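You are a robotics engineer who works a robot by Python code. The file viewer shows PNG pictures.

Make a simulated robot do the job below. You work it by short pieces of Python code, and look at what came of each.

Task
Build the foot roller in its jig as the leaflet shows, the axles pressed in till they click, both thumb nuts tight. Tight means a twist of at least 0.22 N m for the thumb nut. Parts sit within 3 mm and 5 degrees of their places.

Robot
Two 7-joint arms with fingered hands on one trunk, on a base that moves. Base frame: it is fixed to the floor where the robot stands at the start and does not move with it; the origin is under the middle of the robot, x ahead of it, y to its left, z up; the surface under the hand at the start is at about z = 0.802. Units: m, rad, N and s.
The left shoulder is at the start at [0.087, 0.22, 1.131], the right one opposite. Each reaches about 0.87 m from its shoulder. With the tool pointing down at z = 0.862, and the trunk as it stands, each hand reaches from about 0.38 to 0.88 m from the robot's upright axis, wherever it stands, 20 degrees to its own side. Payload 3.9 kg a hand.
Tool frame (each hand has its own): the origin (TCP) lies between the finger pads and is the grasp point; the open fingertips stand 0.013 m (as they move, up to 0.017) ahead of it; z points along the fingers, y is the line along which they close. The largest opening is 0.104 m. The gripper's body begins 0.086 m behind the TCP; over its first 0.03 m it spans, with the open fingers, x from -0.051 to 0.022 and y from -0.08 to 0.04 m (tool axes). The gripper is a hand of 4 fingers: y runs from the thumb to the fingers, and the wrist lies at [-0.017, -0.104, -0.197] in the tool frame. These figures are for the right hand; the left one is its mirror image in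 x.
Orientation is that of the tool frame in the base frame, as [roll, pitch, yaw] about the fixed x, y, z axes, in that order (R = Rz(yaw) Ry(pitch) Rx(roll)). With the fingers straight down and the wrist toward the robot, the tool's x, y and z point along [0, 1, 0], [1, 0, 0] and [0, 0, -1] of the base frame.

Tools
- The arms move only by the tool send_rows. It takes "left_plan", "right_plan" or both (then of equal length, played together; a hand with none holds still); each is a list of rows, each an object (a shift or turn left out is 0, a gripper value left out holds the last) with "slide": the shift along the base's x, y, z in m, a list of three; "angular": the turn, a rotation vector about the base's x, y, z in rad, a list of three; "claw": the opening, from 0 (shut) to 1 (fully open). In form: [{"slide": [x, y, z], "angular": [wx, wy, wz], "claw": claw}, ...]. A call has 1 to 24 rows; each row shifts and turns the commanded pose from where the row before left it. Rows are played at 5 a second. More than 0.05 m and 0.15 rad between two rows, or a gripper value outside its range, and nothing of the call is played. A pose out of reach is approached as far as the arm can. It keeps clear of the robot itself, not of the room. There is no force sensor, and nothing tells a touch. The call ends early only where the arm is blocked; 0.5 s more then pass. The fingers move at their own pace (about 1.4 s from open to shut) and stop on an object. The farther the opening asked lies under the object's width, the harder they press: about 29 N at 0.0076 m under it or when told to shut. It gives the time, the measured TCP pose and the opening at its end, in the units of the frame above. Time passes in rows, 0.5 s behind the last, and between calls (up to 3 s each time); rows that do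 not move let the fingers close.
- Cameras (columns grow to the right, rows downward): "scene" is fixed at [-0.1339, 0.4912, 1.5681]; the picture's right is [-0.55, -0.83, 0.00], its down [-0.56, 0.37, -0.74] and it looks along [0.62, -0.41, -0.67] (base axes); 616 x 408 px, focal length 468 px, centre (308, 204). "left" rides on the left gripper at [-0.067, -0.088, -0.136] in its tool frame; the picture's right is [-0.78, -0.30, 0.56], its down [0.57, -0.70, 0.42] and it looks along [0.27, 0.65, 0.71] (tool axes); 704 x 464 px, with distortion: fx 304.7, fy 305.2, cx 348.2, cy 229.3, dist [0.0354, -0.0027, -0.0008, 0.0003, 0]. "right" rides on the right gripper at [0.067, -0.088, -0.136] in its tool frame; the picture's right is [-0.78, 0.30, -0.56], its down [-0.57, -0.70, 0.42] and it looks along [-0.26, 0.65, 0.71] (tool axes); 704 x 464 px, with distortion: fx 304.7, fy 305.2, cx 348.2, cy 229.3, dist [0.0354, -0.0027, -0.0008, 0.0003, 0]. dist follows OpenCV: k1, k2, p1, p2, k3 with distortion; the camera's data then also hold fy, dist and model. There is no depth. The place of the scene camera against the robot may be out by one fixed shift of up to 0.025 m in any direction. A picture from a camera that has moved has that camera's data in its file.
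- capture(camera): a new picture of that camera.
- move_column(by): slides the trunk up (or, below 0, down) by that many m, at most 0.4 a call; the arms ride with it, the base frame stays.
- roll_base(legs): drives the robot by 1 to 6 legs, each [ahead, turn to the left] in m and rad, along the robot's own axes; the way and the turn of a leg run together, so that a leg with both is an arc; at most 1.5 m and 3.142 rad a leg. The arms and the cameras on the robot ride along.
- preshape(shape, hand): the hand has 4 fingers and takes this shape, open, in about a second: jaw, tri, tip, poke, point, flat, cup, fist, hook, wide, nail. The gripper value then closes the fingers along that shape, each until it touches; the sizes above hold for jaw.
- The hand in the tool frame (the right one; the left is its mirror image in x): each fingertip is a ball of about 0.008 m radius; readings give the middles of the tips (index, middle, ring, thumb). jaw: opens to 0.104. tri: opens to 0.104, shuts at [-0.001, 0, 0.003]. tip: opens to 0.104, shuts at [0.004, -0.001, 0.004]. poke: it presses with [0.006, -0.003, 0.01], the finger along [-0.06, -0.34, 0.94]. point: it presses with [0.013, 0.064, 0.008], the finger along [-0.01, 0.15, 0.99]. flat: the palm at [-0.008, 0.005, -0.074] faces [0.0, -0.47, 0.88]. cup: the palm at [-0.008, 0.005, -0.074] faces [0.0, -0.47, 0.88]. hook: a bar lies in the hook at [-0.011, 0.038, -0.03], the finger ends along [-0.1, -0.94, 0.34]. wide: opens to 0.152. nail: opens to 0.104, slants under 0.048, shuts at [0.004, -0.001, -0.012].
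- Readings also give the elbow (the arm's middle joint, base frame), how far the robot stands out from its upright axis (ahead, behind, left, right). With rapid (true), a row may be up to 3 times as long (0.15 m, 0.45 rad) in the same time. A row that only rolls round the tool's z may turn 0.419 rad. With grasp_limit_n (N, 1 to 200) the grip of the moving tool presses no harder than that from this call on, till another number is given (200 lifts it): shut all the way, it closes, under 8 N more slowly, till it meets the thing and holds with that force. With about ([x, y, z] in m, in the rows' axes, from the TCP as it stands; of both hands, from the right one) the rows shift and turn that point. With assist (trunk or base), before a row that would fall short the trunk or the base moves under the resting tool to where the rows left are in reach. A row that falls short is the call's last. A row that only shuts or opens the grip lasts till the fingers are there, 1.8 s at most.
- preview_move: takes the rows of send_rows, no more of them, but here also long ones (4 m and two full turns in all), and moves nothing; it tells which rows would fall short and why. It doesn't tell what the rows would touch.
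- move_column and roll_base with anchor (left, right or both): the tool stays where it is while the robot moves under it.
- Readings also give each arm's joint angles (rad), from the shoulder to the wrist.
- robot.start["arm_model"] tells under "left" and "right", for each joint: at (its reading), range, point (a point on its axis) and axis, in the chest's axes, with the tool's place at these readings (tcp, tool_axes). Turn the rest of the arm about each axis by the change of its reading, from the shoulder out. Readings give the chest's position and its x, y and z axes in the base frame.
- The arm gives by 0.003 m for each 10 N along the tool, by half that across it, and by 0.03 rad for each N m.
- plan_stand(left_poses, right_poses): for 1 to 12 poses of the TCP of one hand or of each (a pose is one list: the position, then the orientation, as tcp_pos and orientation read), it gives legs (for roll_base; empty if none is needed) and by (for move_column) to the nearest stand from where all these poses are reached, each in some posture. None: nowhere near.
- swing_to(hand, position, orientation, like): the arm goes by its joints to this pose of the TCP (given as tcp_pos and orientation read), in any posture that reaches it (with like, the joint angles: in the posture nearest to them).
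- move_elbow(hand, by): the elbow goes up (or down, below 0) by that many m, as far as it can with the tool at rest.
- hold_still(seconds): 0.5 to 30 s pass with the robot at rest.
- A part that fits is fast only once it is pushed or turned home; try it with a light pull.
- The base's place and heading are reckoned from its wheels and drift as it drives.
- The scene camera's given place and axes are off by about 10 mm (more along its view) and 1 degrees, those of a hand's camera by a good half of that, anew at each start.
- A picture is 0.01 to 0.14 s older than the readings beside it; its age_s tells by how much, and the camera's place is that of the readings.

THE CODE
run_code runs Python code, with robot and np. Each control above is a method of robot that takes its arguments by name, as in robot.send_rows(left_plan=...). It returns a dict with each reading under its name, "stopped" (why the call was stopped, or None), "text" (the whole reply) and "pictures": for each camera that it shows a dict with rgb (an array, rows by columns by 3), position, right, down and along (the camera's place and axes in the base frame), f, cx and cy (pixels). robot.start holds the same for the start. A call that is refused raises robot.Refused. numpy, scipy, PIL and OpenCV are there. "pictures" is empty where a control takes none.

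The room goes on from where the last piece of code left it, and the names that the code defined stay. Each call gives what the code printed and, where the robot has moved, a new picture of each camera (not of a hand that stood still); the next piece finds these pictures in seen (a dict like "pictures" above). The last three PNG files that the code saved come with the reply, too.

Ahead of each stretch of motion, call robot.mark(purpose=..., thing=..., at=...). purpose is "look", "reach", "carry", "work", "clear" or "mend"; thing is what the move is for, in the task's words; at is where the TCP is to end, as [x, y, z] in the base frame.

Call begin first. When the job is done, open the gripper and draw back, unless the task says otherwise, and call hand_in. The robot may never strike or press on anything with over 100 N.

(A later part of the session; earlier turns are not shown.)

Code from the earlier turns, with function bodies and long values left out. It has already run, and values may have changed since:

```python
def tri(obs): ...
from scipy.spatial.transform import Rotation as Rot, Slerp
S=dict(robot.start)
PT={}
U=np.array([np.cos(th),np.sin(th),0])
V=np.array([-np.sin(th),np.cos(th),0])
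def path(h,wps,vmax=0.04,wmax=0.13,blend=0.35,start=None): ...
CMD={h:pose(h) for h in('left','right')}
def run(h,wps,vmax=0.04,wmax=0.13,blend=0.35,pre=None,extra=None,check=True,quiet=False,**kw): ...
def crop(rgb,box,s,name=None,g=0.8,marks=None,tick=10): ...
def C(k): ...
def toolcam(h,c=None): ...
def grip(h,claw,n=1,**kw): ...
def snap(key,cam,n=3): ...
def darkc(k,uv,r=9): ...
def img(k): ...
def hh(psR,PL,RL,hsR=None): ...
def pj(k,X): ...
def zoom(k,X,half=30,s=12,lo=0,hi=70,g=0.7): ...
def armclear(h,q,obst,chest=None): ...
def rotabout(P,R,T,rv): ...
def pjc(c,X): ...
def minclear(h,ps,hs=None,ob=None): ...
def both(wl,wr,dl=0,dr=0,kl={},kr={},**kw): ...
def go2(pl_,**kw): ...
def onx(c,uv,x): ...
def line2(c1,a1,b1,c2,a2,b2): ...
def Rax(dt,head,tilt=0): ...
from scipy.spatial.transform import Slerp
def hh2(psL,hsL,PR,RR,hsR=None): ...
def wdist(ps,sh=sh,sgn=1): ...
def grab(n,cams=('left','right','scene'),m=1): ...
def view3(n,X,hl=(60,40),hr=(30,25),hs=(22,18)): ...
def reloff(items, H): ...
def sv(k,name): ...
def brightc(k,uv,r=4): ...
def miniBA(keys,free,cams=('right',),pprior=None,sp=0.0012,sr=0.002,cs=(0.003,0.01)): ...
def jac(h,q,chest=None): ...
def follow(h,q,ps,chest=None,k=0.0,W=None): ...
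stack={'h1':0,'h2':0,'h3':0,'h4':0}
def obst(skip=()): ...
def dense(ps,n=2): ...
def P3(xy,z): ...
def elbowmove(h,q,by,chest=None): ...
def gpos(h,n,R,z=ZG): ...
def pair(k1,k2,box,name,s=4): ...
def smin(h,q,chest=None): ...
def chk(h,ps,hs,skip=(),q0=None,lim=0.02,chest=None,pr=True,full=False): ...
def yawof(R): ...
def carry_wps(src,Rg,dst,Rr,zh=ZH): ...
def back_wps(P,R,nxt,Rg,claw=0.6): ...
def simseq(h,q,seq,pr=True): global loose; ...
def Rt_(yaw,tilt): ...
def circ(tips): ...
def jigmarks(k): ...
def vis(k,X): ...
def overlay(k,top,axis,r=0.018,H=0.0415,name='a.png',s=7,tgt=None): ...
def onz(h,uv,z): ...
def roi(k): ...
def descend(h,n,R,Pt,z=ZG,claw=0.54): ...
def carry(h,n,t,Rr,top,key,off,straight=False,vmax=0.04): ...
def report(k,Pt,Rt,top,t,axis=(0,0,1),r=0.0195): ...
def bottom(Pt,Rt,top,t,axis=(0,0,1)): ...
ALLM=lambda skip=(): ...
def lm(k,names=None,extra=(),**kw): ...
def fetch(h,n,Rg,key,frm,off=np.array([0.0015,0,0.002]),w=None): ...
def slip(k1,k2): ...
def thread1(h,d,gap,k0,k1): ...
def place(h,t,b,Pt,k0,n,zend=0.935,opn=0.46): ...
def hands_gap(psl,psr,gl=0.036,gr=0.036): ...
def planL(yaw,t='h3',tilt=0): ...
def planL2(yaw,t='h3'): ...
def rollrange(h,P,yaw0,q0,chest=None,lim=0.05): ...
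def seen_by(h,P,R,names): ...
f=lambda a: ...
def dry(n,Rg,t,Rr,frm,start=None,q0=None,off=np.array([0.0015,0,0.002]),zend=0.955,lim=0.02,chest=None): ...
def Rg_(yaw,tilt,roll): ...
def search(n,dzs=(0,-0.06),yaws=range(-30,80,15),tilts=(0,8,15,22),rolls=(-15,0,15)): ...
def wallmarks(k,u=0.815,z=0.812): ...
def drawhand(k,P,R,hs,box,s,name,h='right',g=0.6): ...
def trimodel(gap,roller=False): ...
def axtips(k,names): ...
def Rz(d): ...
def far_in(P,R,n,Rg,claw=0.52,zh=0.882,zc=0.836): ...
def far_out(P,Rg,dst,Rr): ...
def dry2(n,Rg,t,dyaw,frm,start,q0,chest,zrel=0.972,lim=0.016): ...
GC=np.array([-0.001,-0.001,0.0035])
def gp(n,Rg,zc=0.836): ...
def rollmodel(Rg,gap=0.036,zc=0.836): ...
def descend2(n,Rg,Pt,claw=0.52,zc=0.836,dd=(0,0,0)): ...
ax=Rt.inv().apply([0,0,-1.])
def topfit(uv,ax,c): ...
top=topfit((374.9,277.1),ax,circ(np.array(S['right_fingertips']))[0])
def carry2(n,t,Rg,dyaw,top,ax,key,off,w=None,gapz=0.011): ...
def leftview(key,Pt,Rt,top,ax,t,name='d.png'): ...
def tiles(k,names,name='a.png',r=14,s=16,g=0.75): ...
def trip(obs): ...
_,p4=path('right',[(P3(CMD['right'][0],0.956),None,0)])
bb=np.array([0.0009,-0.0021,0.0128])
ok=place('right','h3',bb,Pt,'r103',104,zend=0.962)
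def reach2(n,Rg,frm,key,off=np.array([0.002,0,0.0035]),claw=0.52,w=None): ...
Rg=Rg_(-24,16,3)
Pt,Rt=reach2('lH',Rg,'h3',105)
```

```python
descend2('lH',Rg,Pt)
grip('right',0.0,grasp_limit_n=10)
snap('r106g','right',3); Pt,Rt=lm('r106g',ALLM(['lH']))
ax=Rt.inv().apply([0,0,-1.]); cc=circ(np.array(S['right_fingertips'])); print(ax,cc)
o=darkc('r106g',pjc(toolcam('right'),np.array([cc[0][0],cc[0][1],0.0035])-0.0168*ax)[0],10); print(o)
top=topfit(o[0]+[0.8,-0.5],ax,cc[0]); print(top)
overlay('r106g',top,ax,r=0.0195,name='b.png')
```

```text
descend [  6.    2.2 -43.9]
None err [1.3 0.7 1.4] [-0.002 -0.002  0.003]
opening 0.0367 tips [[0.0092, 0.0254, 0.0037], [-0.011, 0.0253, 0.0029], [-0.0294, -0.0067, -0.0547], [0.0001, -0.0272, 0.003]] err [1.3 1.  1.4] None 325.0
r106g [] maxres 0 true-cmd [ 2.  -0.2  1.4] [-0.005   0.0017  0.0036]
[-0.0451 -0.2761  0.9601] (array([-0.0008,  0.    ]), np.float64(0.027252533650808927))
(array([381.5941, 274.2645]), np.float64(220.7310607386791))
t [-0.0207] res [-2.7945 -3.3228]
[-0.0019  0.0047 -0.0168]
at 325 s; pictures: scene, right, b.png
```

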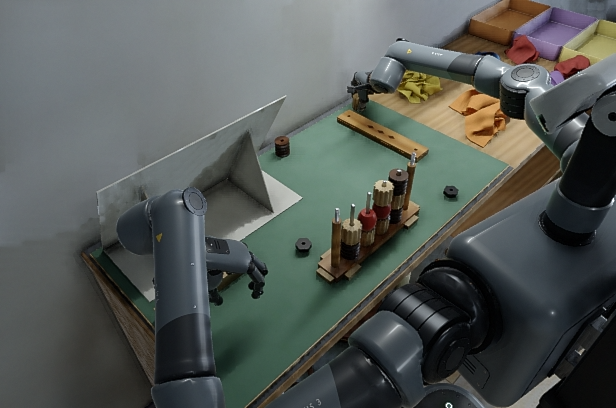

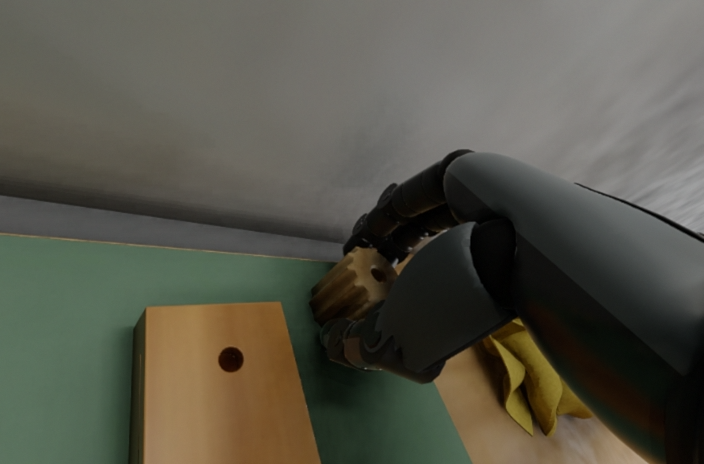

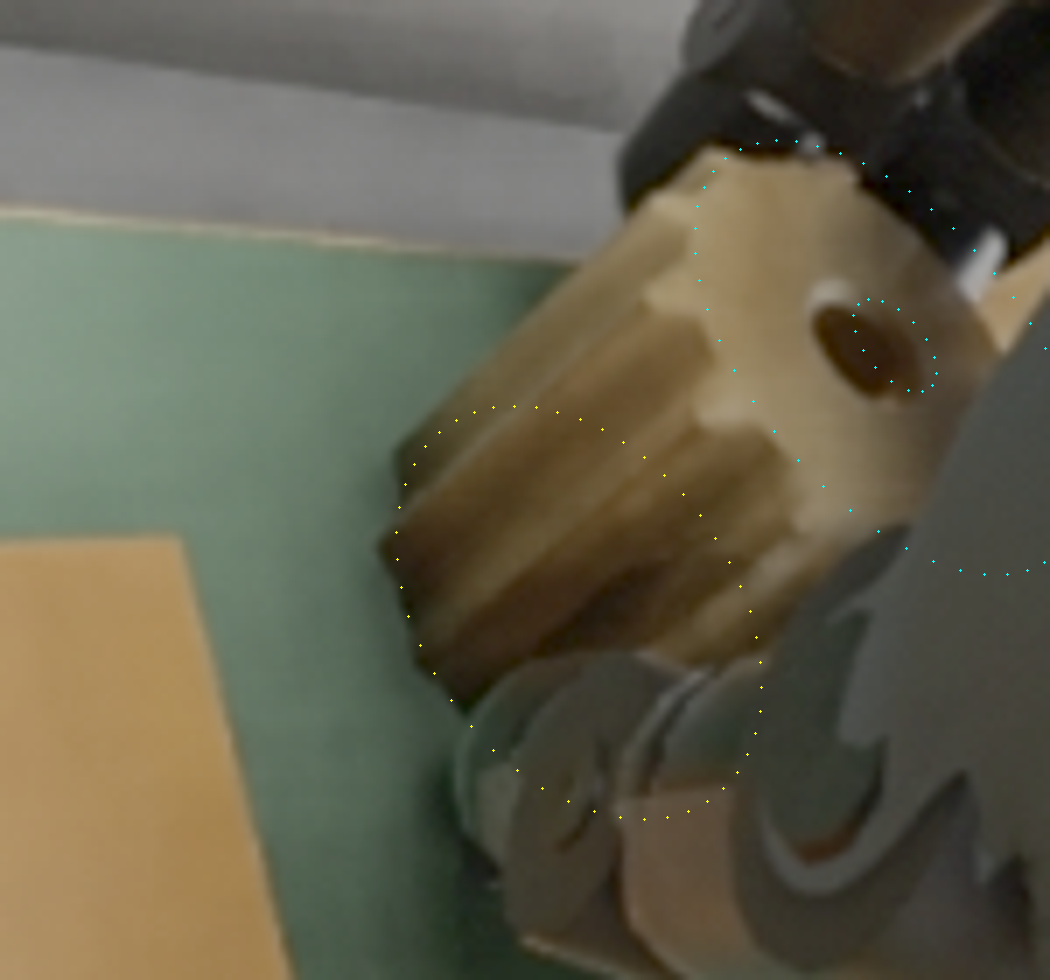

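```python
top=topfit((378.0,273.4),ax,cc[0]); print(top)
k,Pt,Rt=carry2('lH','h2',Rg,16,top,ax,107,np.array([0.003,-0.002,0.0035]))
b=report(k,Pt,Rt,top,'h2',axis=ax); tiles(k,['th1','studL','th4'],'c.png')
```

```text
t [-0.0187] res [-0.7946 -0.9446]
[-0.0005  0.0049 -0.0145]
r 18 rows mg 0.28 q6 @ 17 err 0.0 sig 0.22 fore (0.113, 'studR') {'wall': (0.014, 2), 'table': (-0.005, 25), 'h2': (0.007, 39)} [2.09, 0.76, -1.29, 2.17, -1.84, 1.73, -1.16] E [0.32, -0.27, 1.25]
18 rows; err mm [ 0.9 -1.3  0.2] rot [ 0.003 -0.007  0.   ]
right [0.3802 0.0492 1.0023] [ 2.855 -0.054  1.446] open 0.0327 q [2.117, 0.768, -1.316, 2.175, -1.829, 1.71, -1.157] elb [0.3176, -0.269, 1.2572]
t 329.1 stopped None chest [0.0011, 0.0, 1.0525]
0.0327 (array([ 0.0004, -0.0002]), np.float64(0.026087039007289346))
r107 ['nutR'] maxres 0.13 true-cmd [ 2.2 -1.5  1.2] [-0.0044 -0.0072  0.002 ]
bottom - axle top [-0.6  0.4  9.5] lean deg [-0.4 -0. ]
th1 [256.  298.3] origin (np.int64(242), np.int64(284))
studL [180.6 254.3] origin (np.int64(167), np.int64(240))
th4 [428.4 341.3] origin (np.int64(414), np.int64(327))
at 329 s; pictures: scene, right, a.png, b.png, c.png
```

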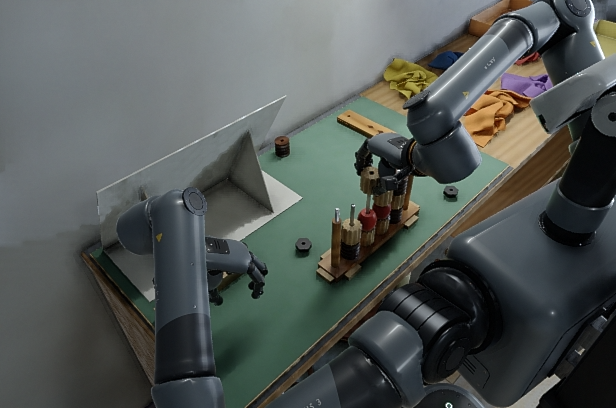

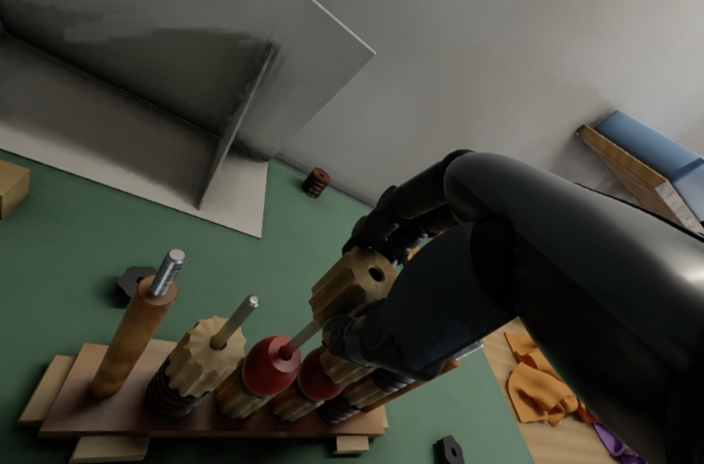

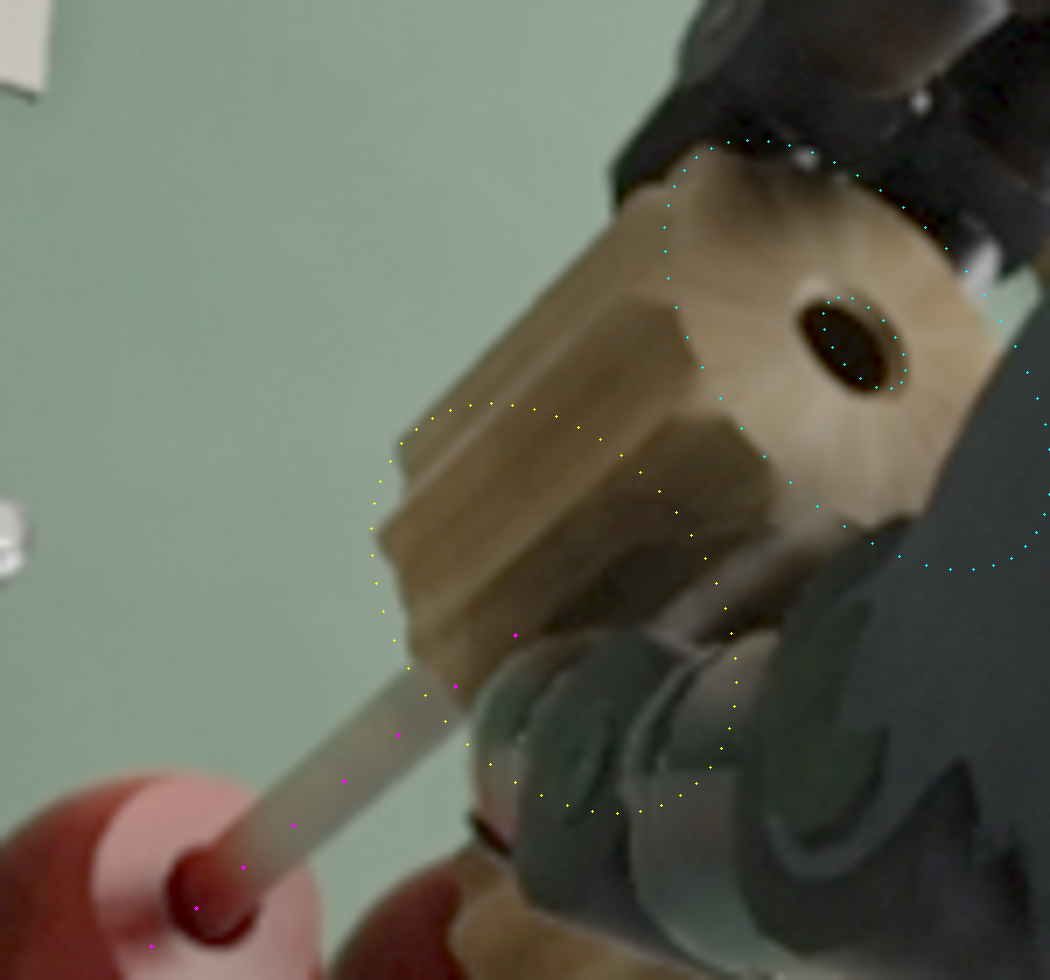

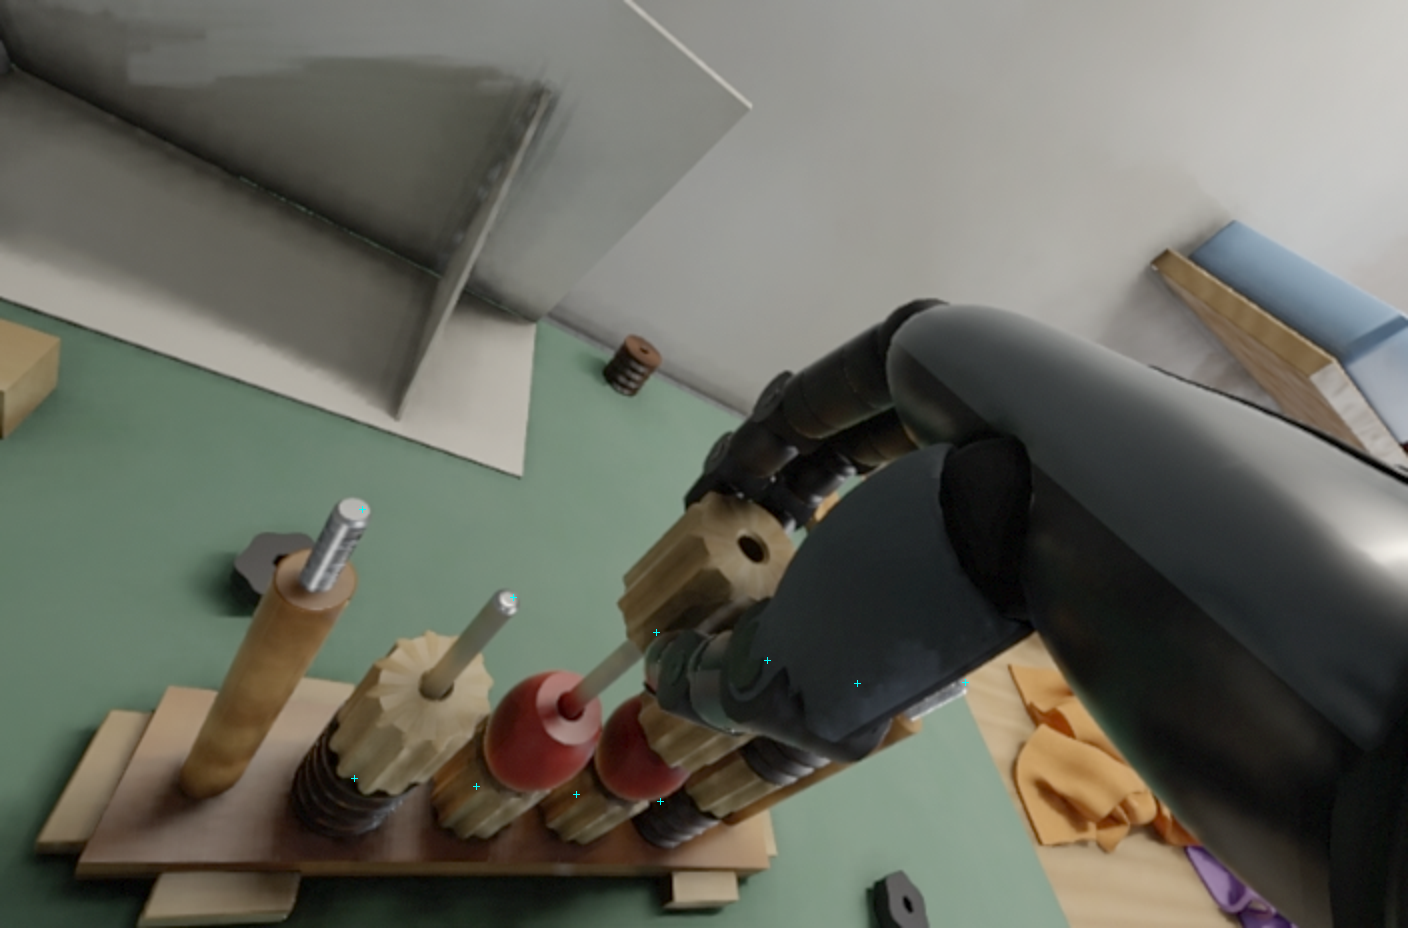

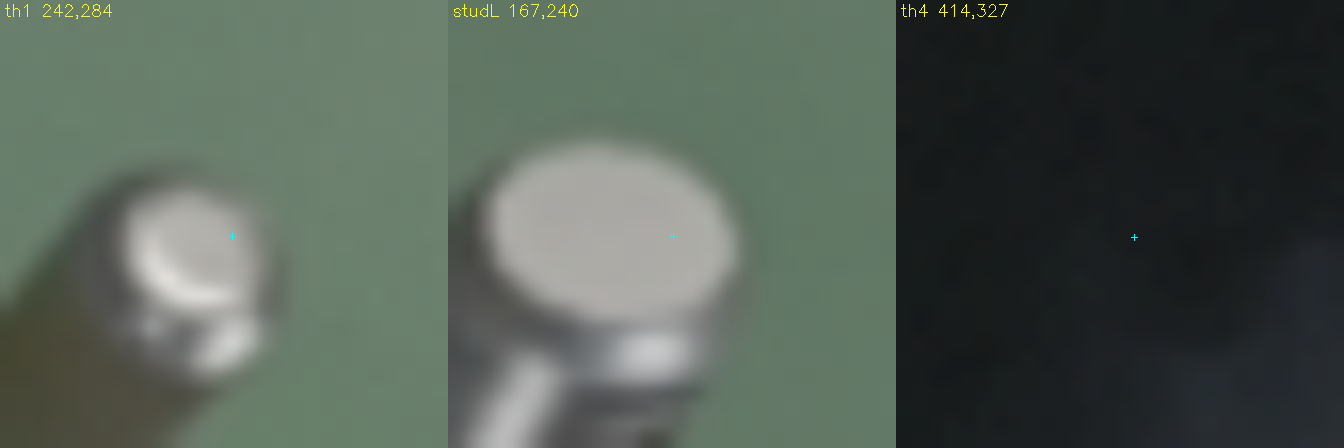

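```python
Pt,Rt=lm('r107',extra=[('th1',(253.6,299.0),0.3)])
top2=topfit((376.6,272.9),ax,circ(np.array(S['right_fingertips']))[0])
b=bottom(Pt,Rt,top,'h2',ax); b2=bottom(Pt,Rt,top2,'h2',ax); overlay('r107',top,ax,r=0.0195,tgt='h2',name='c.png')
bb=0.7*b+0.3*b2; assert np.linalg.norm(bb[:2])<0.003
ok=place('right','h2',bb,Pt,'r107',108,zend=0.962); print(ok,stack)
crop(img('r108a'),(100,180,470,450),3,'a.png',g=0.65)
if ok: crop(img('r108c'),(100,180,470,450),3,'b.png',g=0.65)
```

```text
r107 ['dA', 'nutL', 'nutR'] maxres 0.96 true-cmd [ 3.2 -2.7  1.2] [-0.0029 -0.008   0.0007]
t [-0.0187] res [-1.0904 -1.2869]
bottom - axle top [ 0.4 -0.7  8.7]
bottom - axle top [0.1 0.3 8.7]
err mm [1.  1.  2.3] rot [-0.    -0.006  0.   ] pos [0.38   0.052  0.9827] open 0.0327 None 330.8
slip (0, 0, 0.99)
err mm [1.5 0.3 1.7] rot [ 0.001 -0.005 -0.002] pos [0.3805 0.0513 0.9625] open 0.0327 None 331.7
opening 0.0481 tips [[0.01, 0.0321, 0.0032], [-0.011, 0.0317, 0.004], [-0.0299, -0.0071, -0.0541], [0.0006, -0.0335, 0.004]] err [2.1 0.4 1.3] None 333.1
True {'h1': 2, 'h2': 3, 'h3': 3, 'h4': 3}
at 333 s; pictures: scene, right, c.png, a.png, b.png
```

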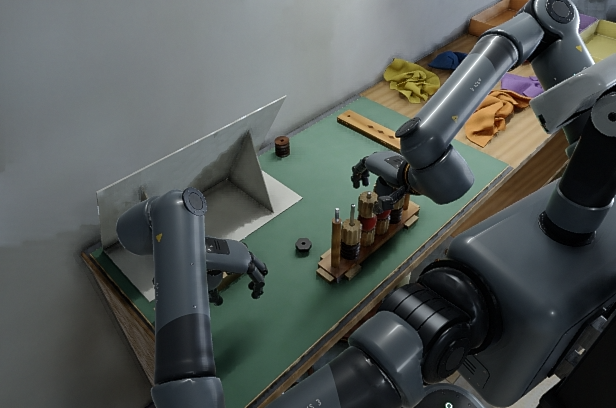

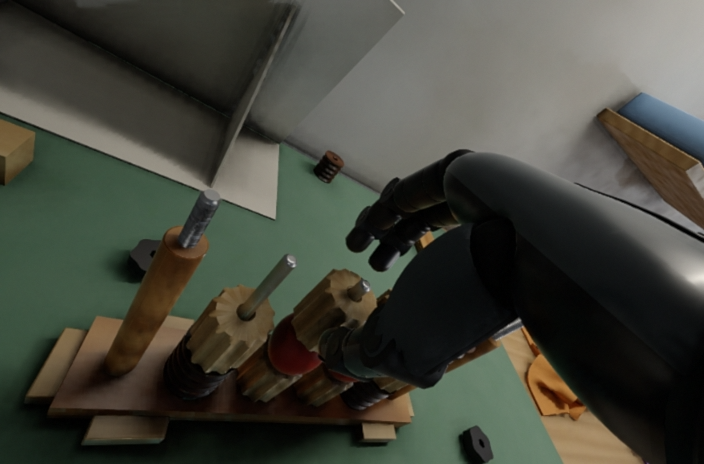

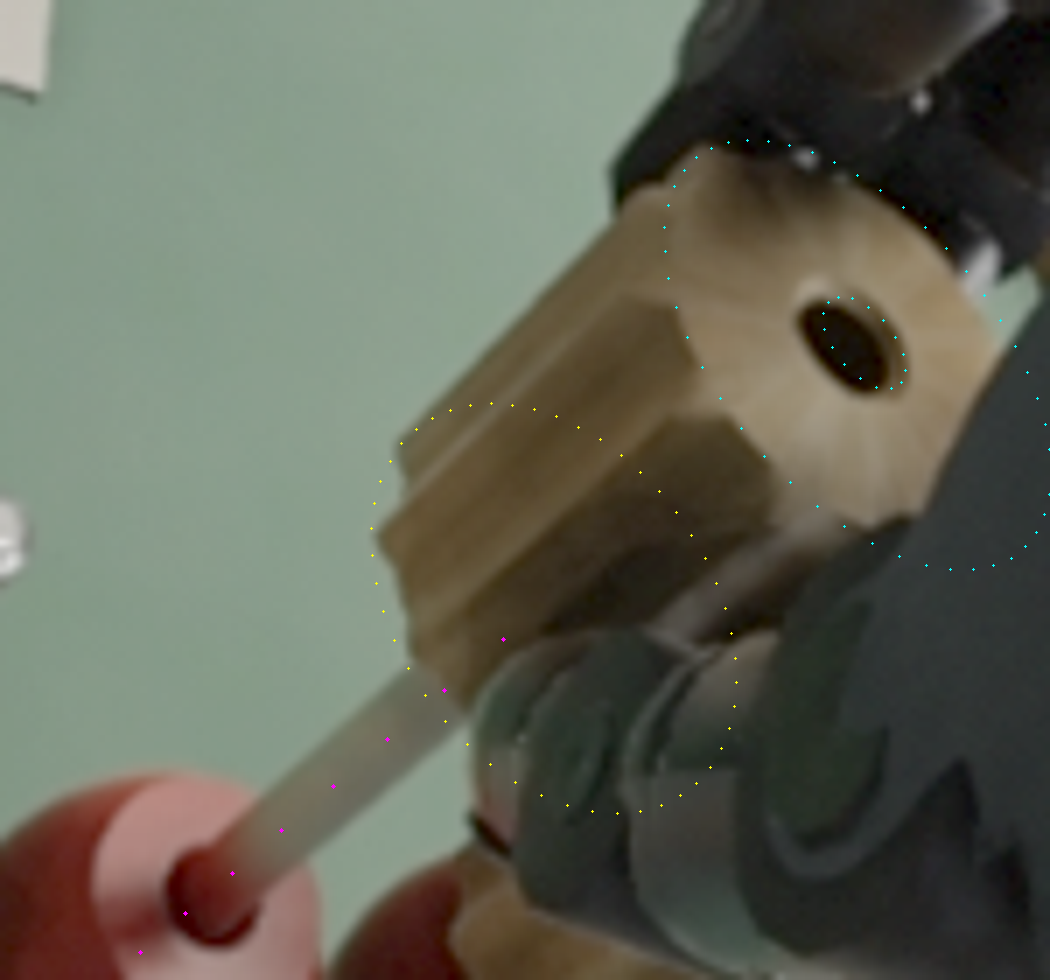

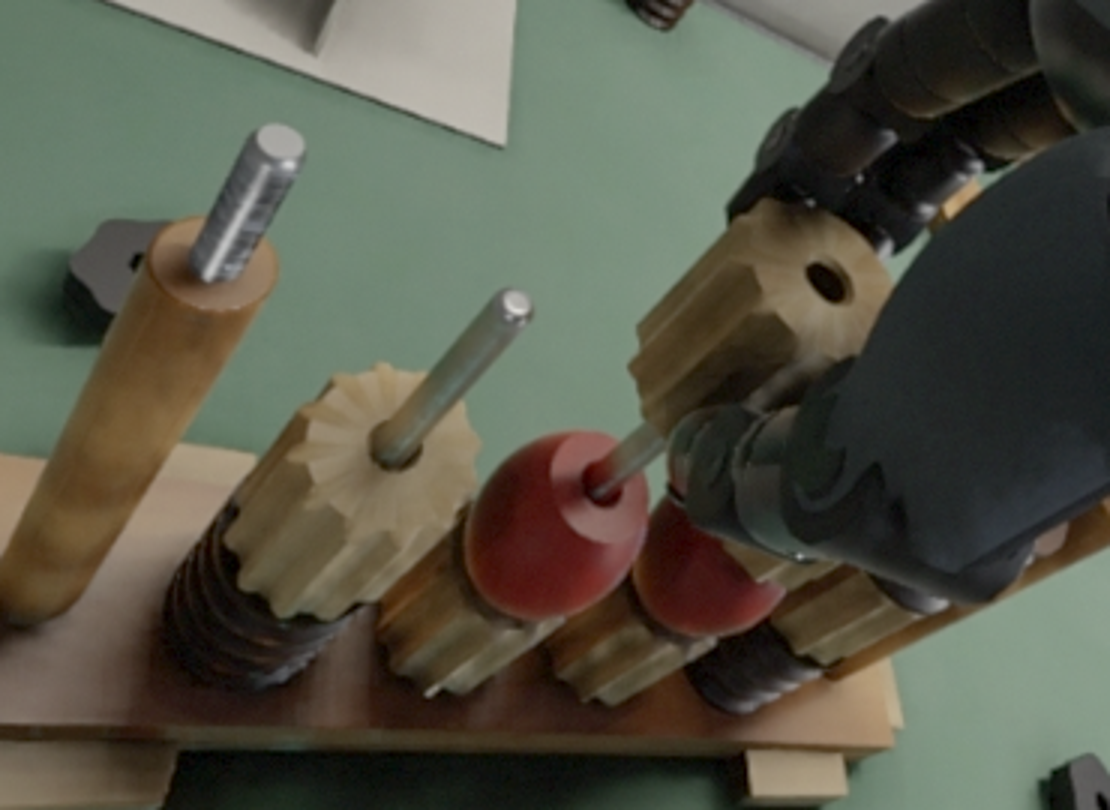

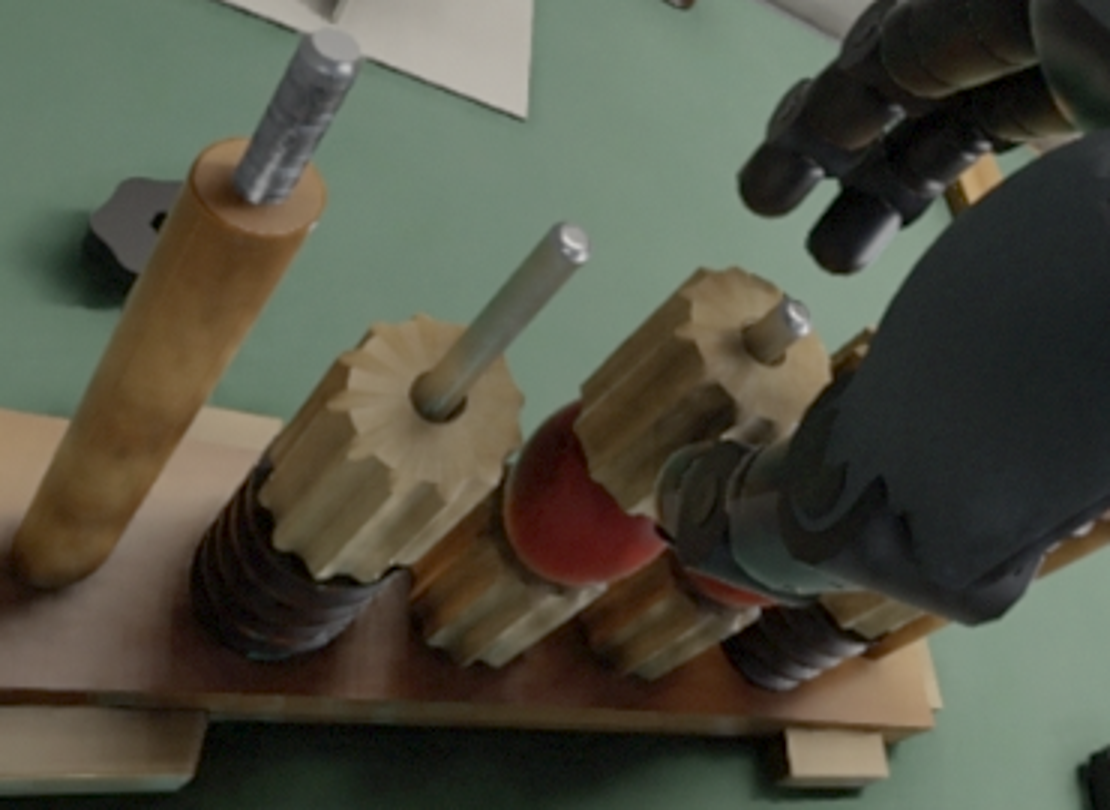

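```python
Rg=Rg_(13,18,0); n='dA'; P,R=CMD['right']
sl=Slerp([0,1],Rot.concatenate([R,Rg])); g=gp(n,Rg); hov=P3(g-0.006*U,0.884)
wA=[(P3(P+0.004*U,0.998),R,0.46),(P3(P+0.055*U-0.012*V,1.012),sl(0.1),0.51),(np.array([0.55,0.0,0.96]),sl(0.7),0.51),(np.array([0.68,0.003,0.905]),Rg,0.51),(hov,Rg,0.51)]
_,ps=path('right',wA); q=chk('right',ps,trimodel(0.052),['h2','sth2'],lim=0.045)
_,p2=path('right',[(P3(g,0.865),Rg),(g,Rg)],start=ps[-1]); q=chk('right',p2,trimodel(0.051),[n],q,lim=0.045)
def wout(P,dst,Rr):
    sl=Slerp([0,1],Rot.concatenate([Rg,Rr]))
    return [(P+np.array([0,0,0.035])-0.015*U,Rg,0),(np.array([0.66,0.003,0.905]),Rg,0),(np.array([0.535,0.03,0.975]),sl(0.5),0),(dst+0.055*U+[0,0,0.012],sl(0.97),0),(dst,Rr,0)]
Rr=Rz(-4)*Rg; dst=P3(PT['h1'],1.003)-Rr.apply(GC)
_,p3=path('right',wout(g,dst,Rr),start=p2[-1]); q=chk('right',p3,rollmodel(Rg),[n],q,lim=0.045)
_,p4=path('right',[(P3(dst,0.96),Rr,0)],start=p3[-1]); q=chk('right',p4,trimodel(0.047),[n,'h1','sth1'],q,lim=0.03)
```

```text
r 13 rows mg 0.31 q6 @ 0 err 0.0 sig 0.228 fore (0.068, 'studR') {'plate': (0.033, 21), 'wall': (0.015, 7), 'h1': (0.03, 15), 'h3': (0.024, 10), 'dA': (0.017, 15), 'sth1': (0.036, 15), 'sth3': (0.015, 5)} [1.64, 0.6, -1.54, 1.04, -2.01, 0.68, -2.25] E [0.38, -0.27, 1.11]
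r 2 rows mg 0.76 q7 @ 0 err 0.0 sig 0.205 fore (0.063, 'studR') {'plate': (0.033, 21), 'wall': (0.009, 7)} [1.59, 0.54, -1.56, 0.98, -2.07, 0.62, -2.22] E [0.38, -0.25, 1.09]
r 14 rows mg 0.35 q4 @ 13 err 0.0 sig 0.218 fore (0.065, 'studR') {'wall': (0.012, 7), 'postL': (0.03, 29), 'studL': (0.021, 29), 'h1': (0.012, 33), 'h2': (0.03, 37), 'sth2': (0.028, 37)} [2.13, 0.73, -1.3, 2.16, -1.89, 1.55, -1.35] E [0.32, -0.26, 1.26]
r 2 rows mg 0.31 q4 @ 1 err 0.0 sig 0.46 fore (0.163, 'studL') {'h2': (0.023, 11), 'sth2': (0.022, 5)} [2.09, 0.67, -1.38, 2.2, -1.99, 1.54, -1.24] E [0.33, -0.24, 1.24]
at 333 s; pictures: none, as the robot has not moved
```

```python
Pt,Rt=reach2('dA',Rg,'h2',109,off=np.array([0.002,0,0.003]),claw=0.51,w=wA)
```

```text
r 13 rows mg 0.31 q6 @ 0 err 0.0 sig 0.229 fore (0.068, 'studR') {'wall': (0.017, 7), 'dA': (0.017, 15), 'sth3': (0.015, 5)} [1.64, 0.61, -1.54, 1.06, -2.02, 0.68, -2.24] E [0.38, -0.27, 1.11]
r 2 rows mg 0.77 q7 @ 0 err 0.0 sig 0.205 fore (0.063, 'studR') {'wall': (0.009, 7)} [1.59, 0.54, -1.56, 0.98, -2.07, 0.62, -2.22] E [0.38, -0.25, 1.09]
13 rows; err mm [1.8 0.8 0.8] rot [-0.001 -0.004 -0.005]
right [0.7619 0.0268 0.8818] [2.824 0.002 1.793] open 0.0518 q [1.639, 0.6, -1.529, 1.044, -2.026, 0.682, -2.248] elb [0.3732, -0.2661, 1.1103]
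t 336.3 stopped None chest [-0.0002, -0.0001, 1.051]
r109 ['dA'] maxres 0.08 true-cmd [ 4.1 -1.8  3.5] [-0.0028 -0.0077 -0.0041]
[  3.8   2.9 -44.9]
at 336 s; pictures: scene, right, a.png
```

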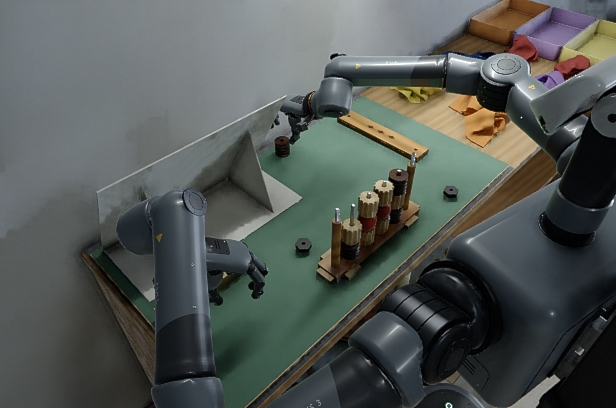

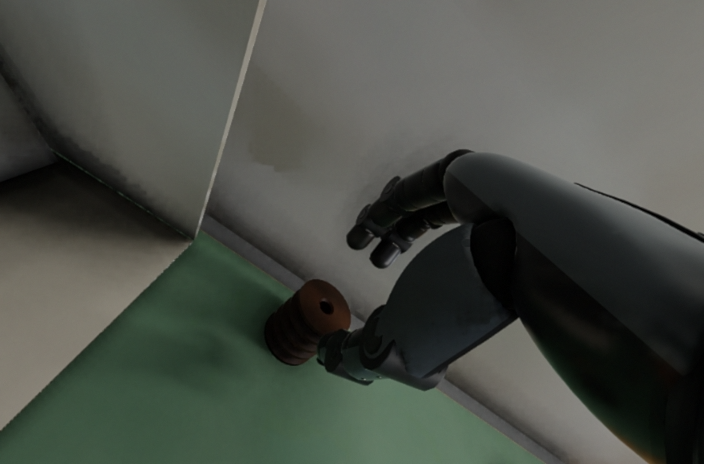

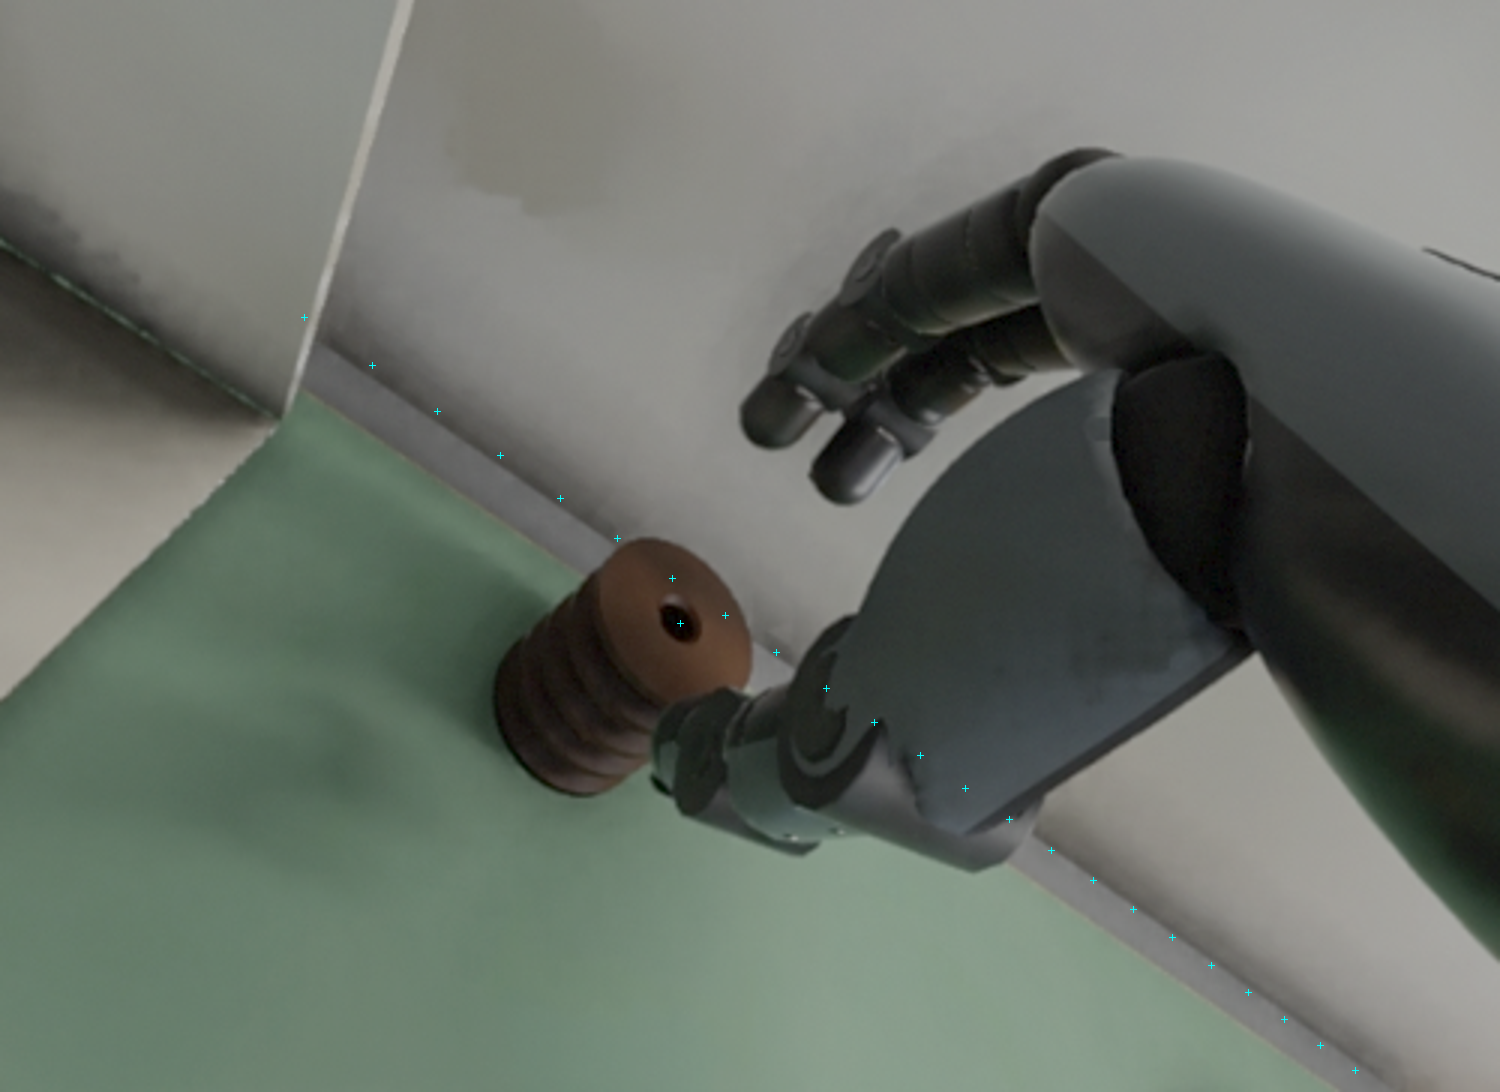

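```python
descend2('dA',Rg,Pt,claw=0.51)
grip('right',0.0,grasp_limit_n=10)
snap('r110g','right',3); Pt,Rt=lm('r110g',ALLM(['dA']))
ax=Rt.inv().apply([0,0,-1.]); cc=circ(np.array(S['right_fingertips'])); print(ax,cc)
top=np.array([cc[0][0],cc[0][1],0.0035])-0.018*ax; print(top)
overlay('r110g',top,ax,r=0.0195,name='b.png')
```

```text
descend [  3.8   2.9 -44.9]
None err [ 0.7 -1.   0.6] [ 0.    -0.005 -0.005]
opening 0.0351 tips [[0.0091, 0.0237, 0.004], [-0.0117, 0.0254, 0.0038], [-0.031, -0.0068, -0.0562], [-0.0008, -0.0269, 0.003]] err [ 0.8 -0.6  0.7] None 339.1
r110g [] maxres 0 true-cmd [ 1.2 -0.7  1.2] [-0.0013 -0.0049 -0.004 ]
[ 0.0024 -0.3133  0.9496] (array([-0.0033, -0.0001]), np.float64(0.026879285492374515))
[-0.0034  0.0055 -0.0136]
at 339 s; pictures: scene, right, b.png
```

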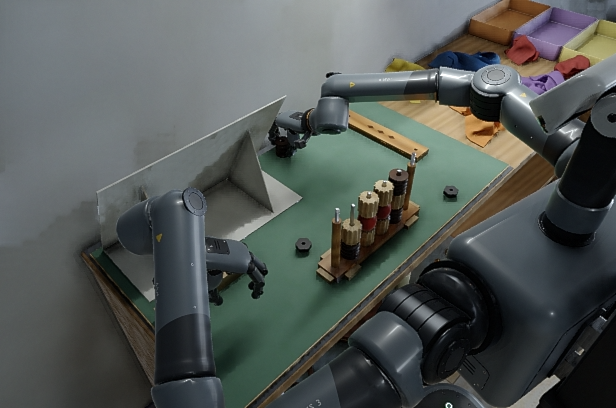

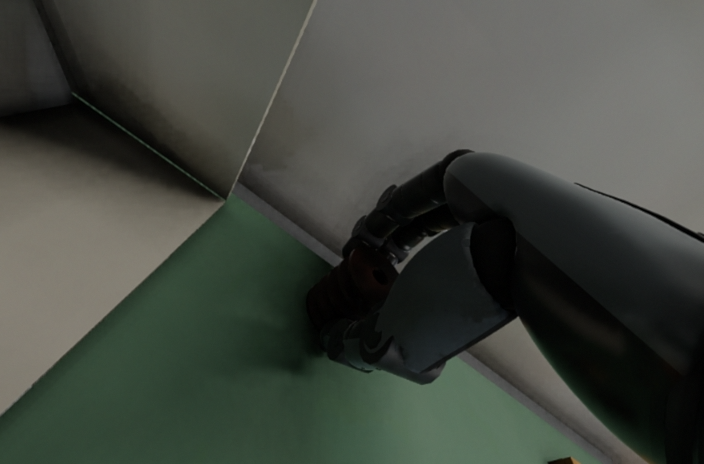

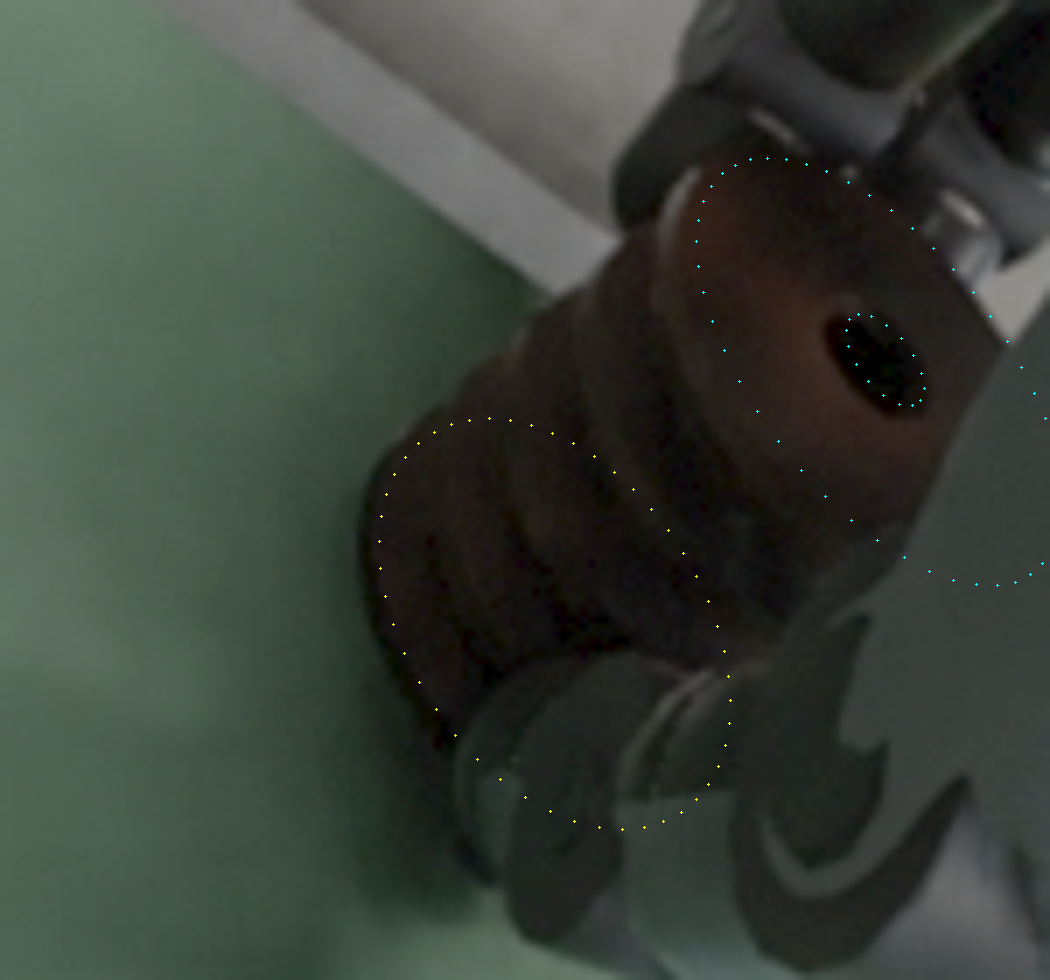

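```python
top=topfit((379.3,275.5),ax,(-0.002,0.0)); print(top)
k,Pt,Rt=carry2('dA','h1',Rg,-4,top,ax,111,np.array([0.003,-0.002,0.002]),w=wout,gapz=0.012)
b=report(k,Pt,Rt,top,'h1',axis=ax); tiles(k,['studL','th3','th4'],'c.png')
```

```text
t [-0.0176] res [-0.5485 -0.6975]
[-0.0025  0.0053 -0.0133]
r 14 rows mg 0.36 q4 @ 13 err 0.0 sig 0.222 fore (0.064, 'studR') {'table': (-0.004, 25), 'h1': (0.01, 39)} [2.13, 0.72, -1.29, 2.15, -1.89, 1.57, -1.35] E [0.32, -0.26, 1.25]
14 rows; err mm [1.5 1.8 1.3] rot [-0.001 -0.007 -0.002]
right [0.3701 0.1002 1.007 ] [2.821 0.002 1.726] open 0.0336 q [2.145, 0.714, -1.3, 2.152, -1.892, 1.557, -1.34] elb [0.3155, -0.2544, 1.2588]
t 342.3 stopped None chest [0.0001, -0.0002, 1.0531]
0.0336 (array([-0.001 , -0.0003]), np.float64(0.02582530737536933))
r111 ['nutL', 'ab3', 'ab4', 'dia3'] maxres 0.64 true-cmd [3.1 0.2 3.2] [-0.0008 -0.0078  0.0016]
bottom - axle top [ 0.4  2.2 14. ] lean deg [-0.2 -0. ]
studL [280.5 272.2] origin (np.int64(266), np.int64(258))
th3 [427.  385.7] origin (np.int64(413), np.int64(372))
th4 [470.3 411.7] origin (np.int64(456), np.int64(398))
at 342 s; pictures: scene, right, a.png, b.png, c.png
```

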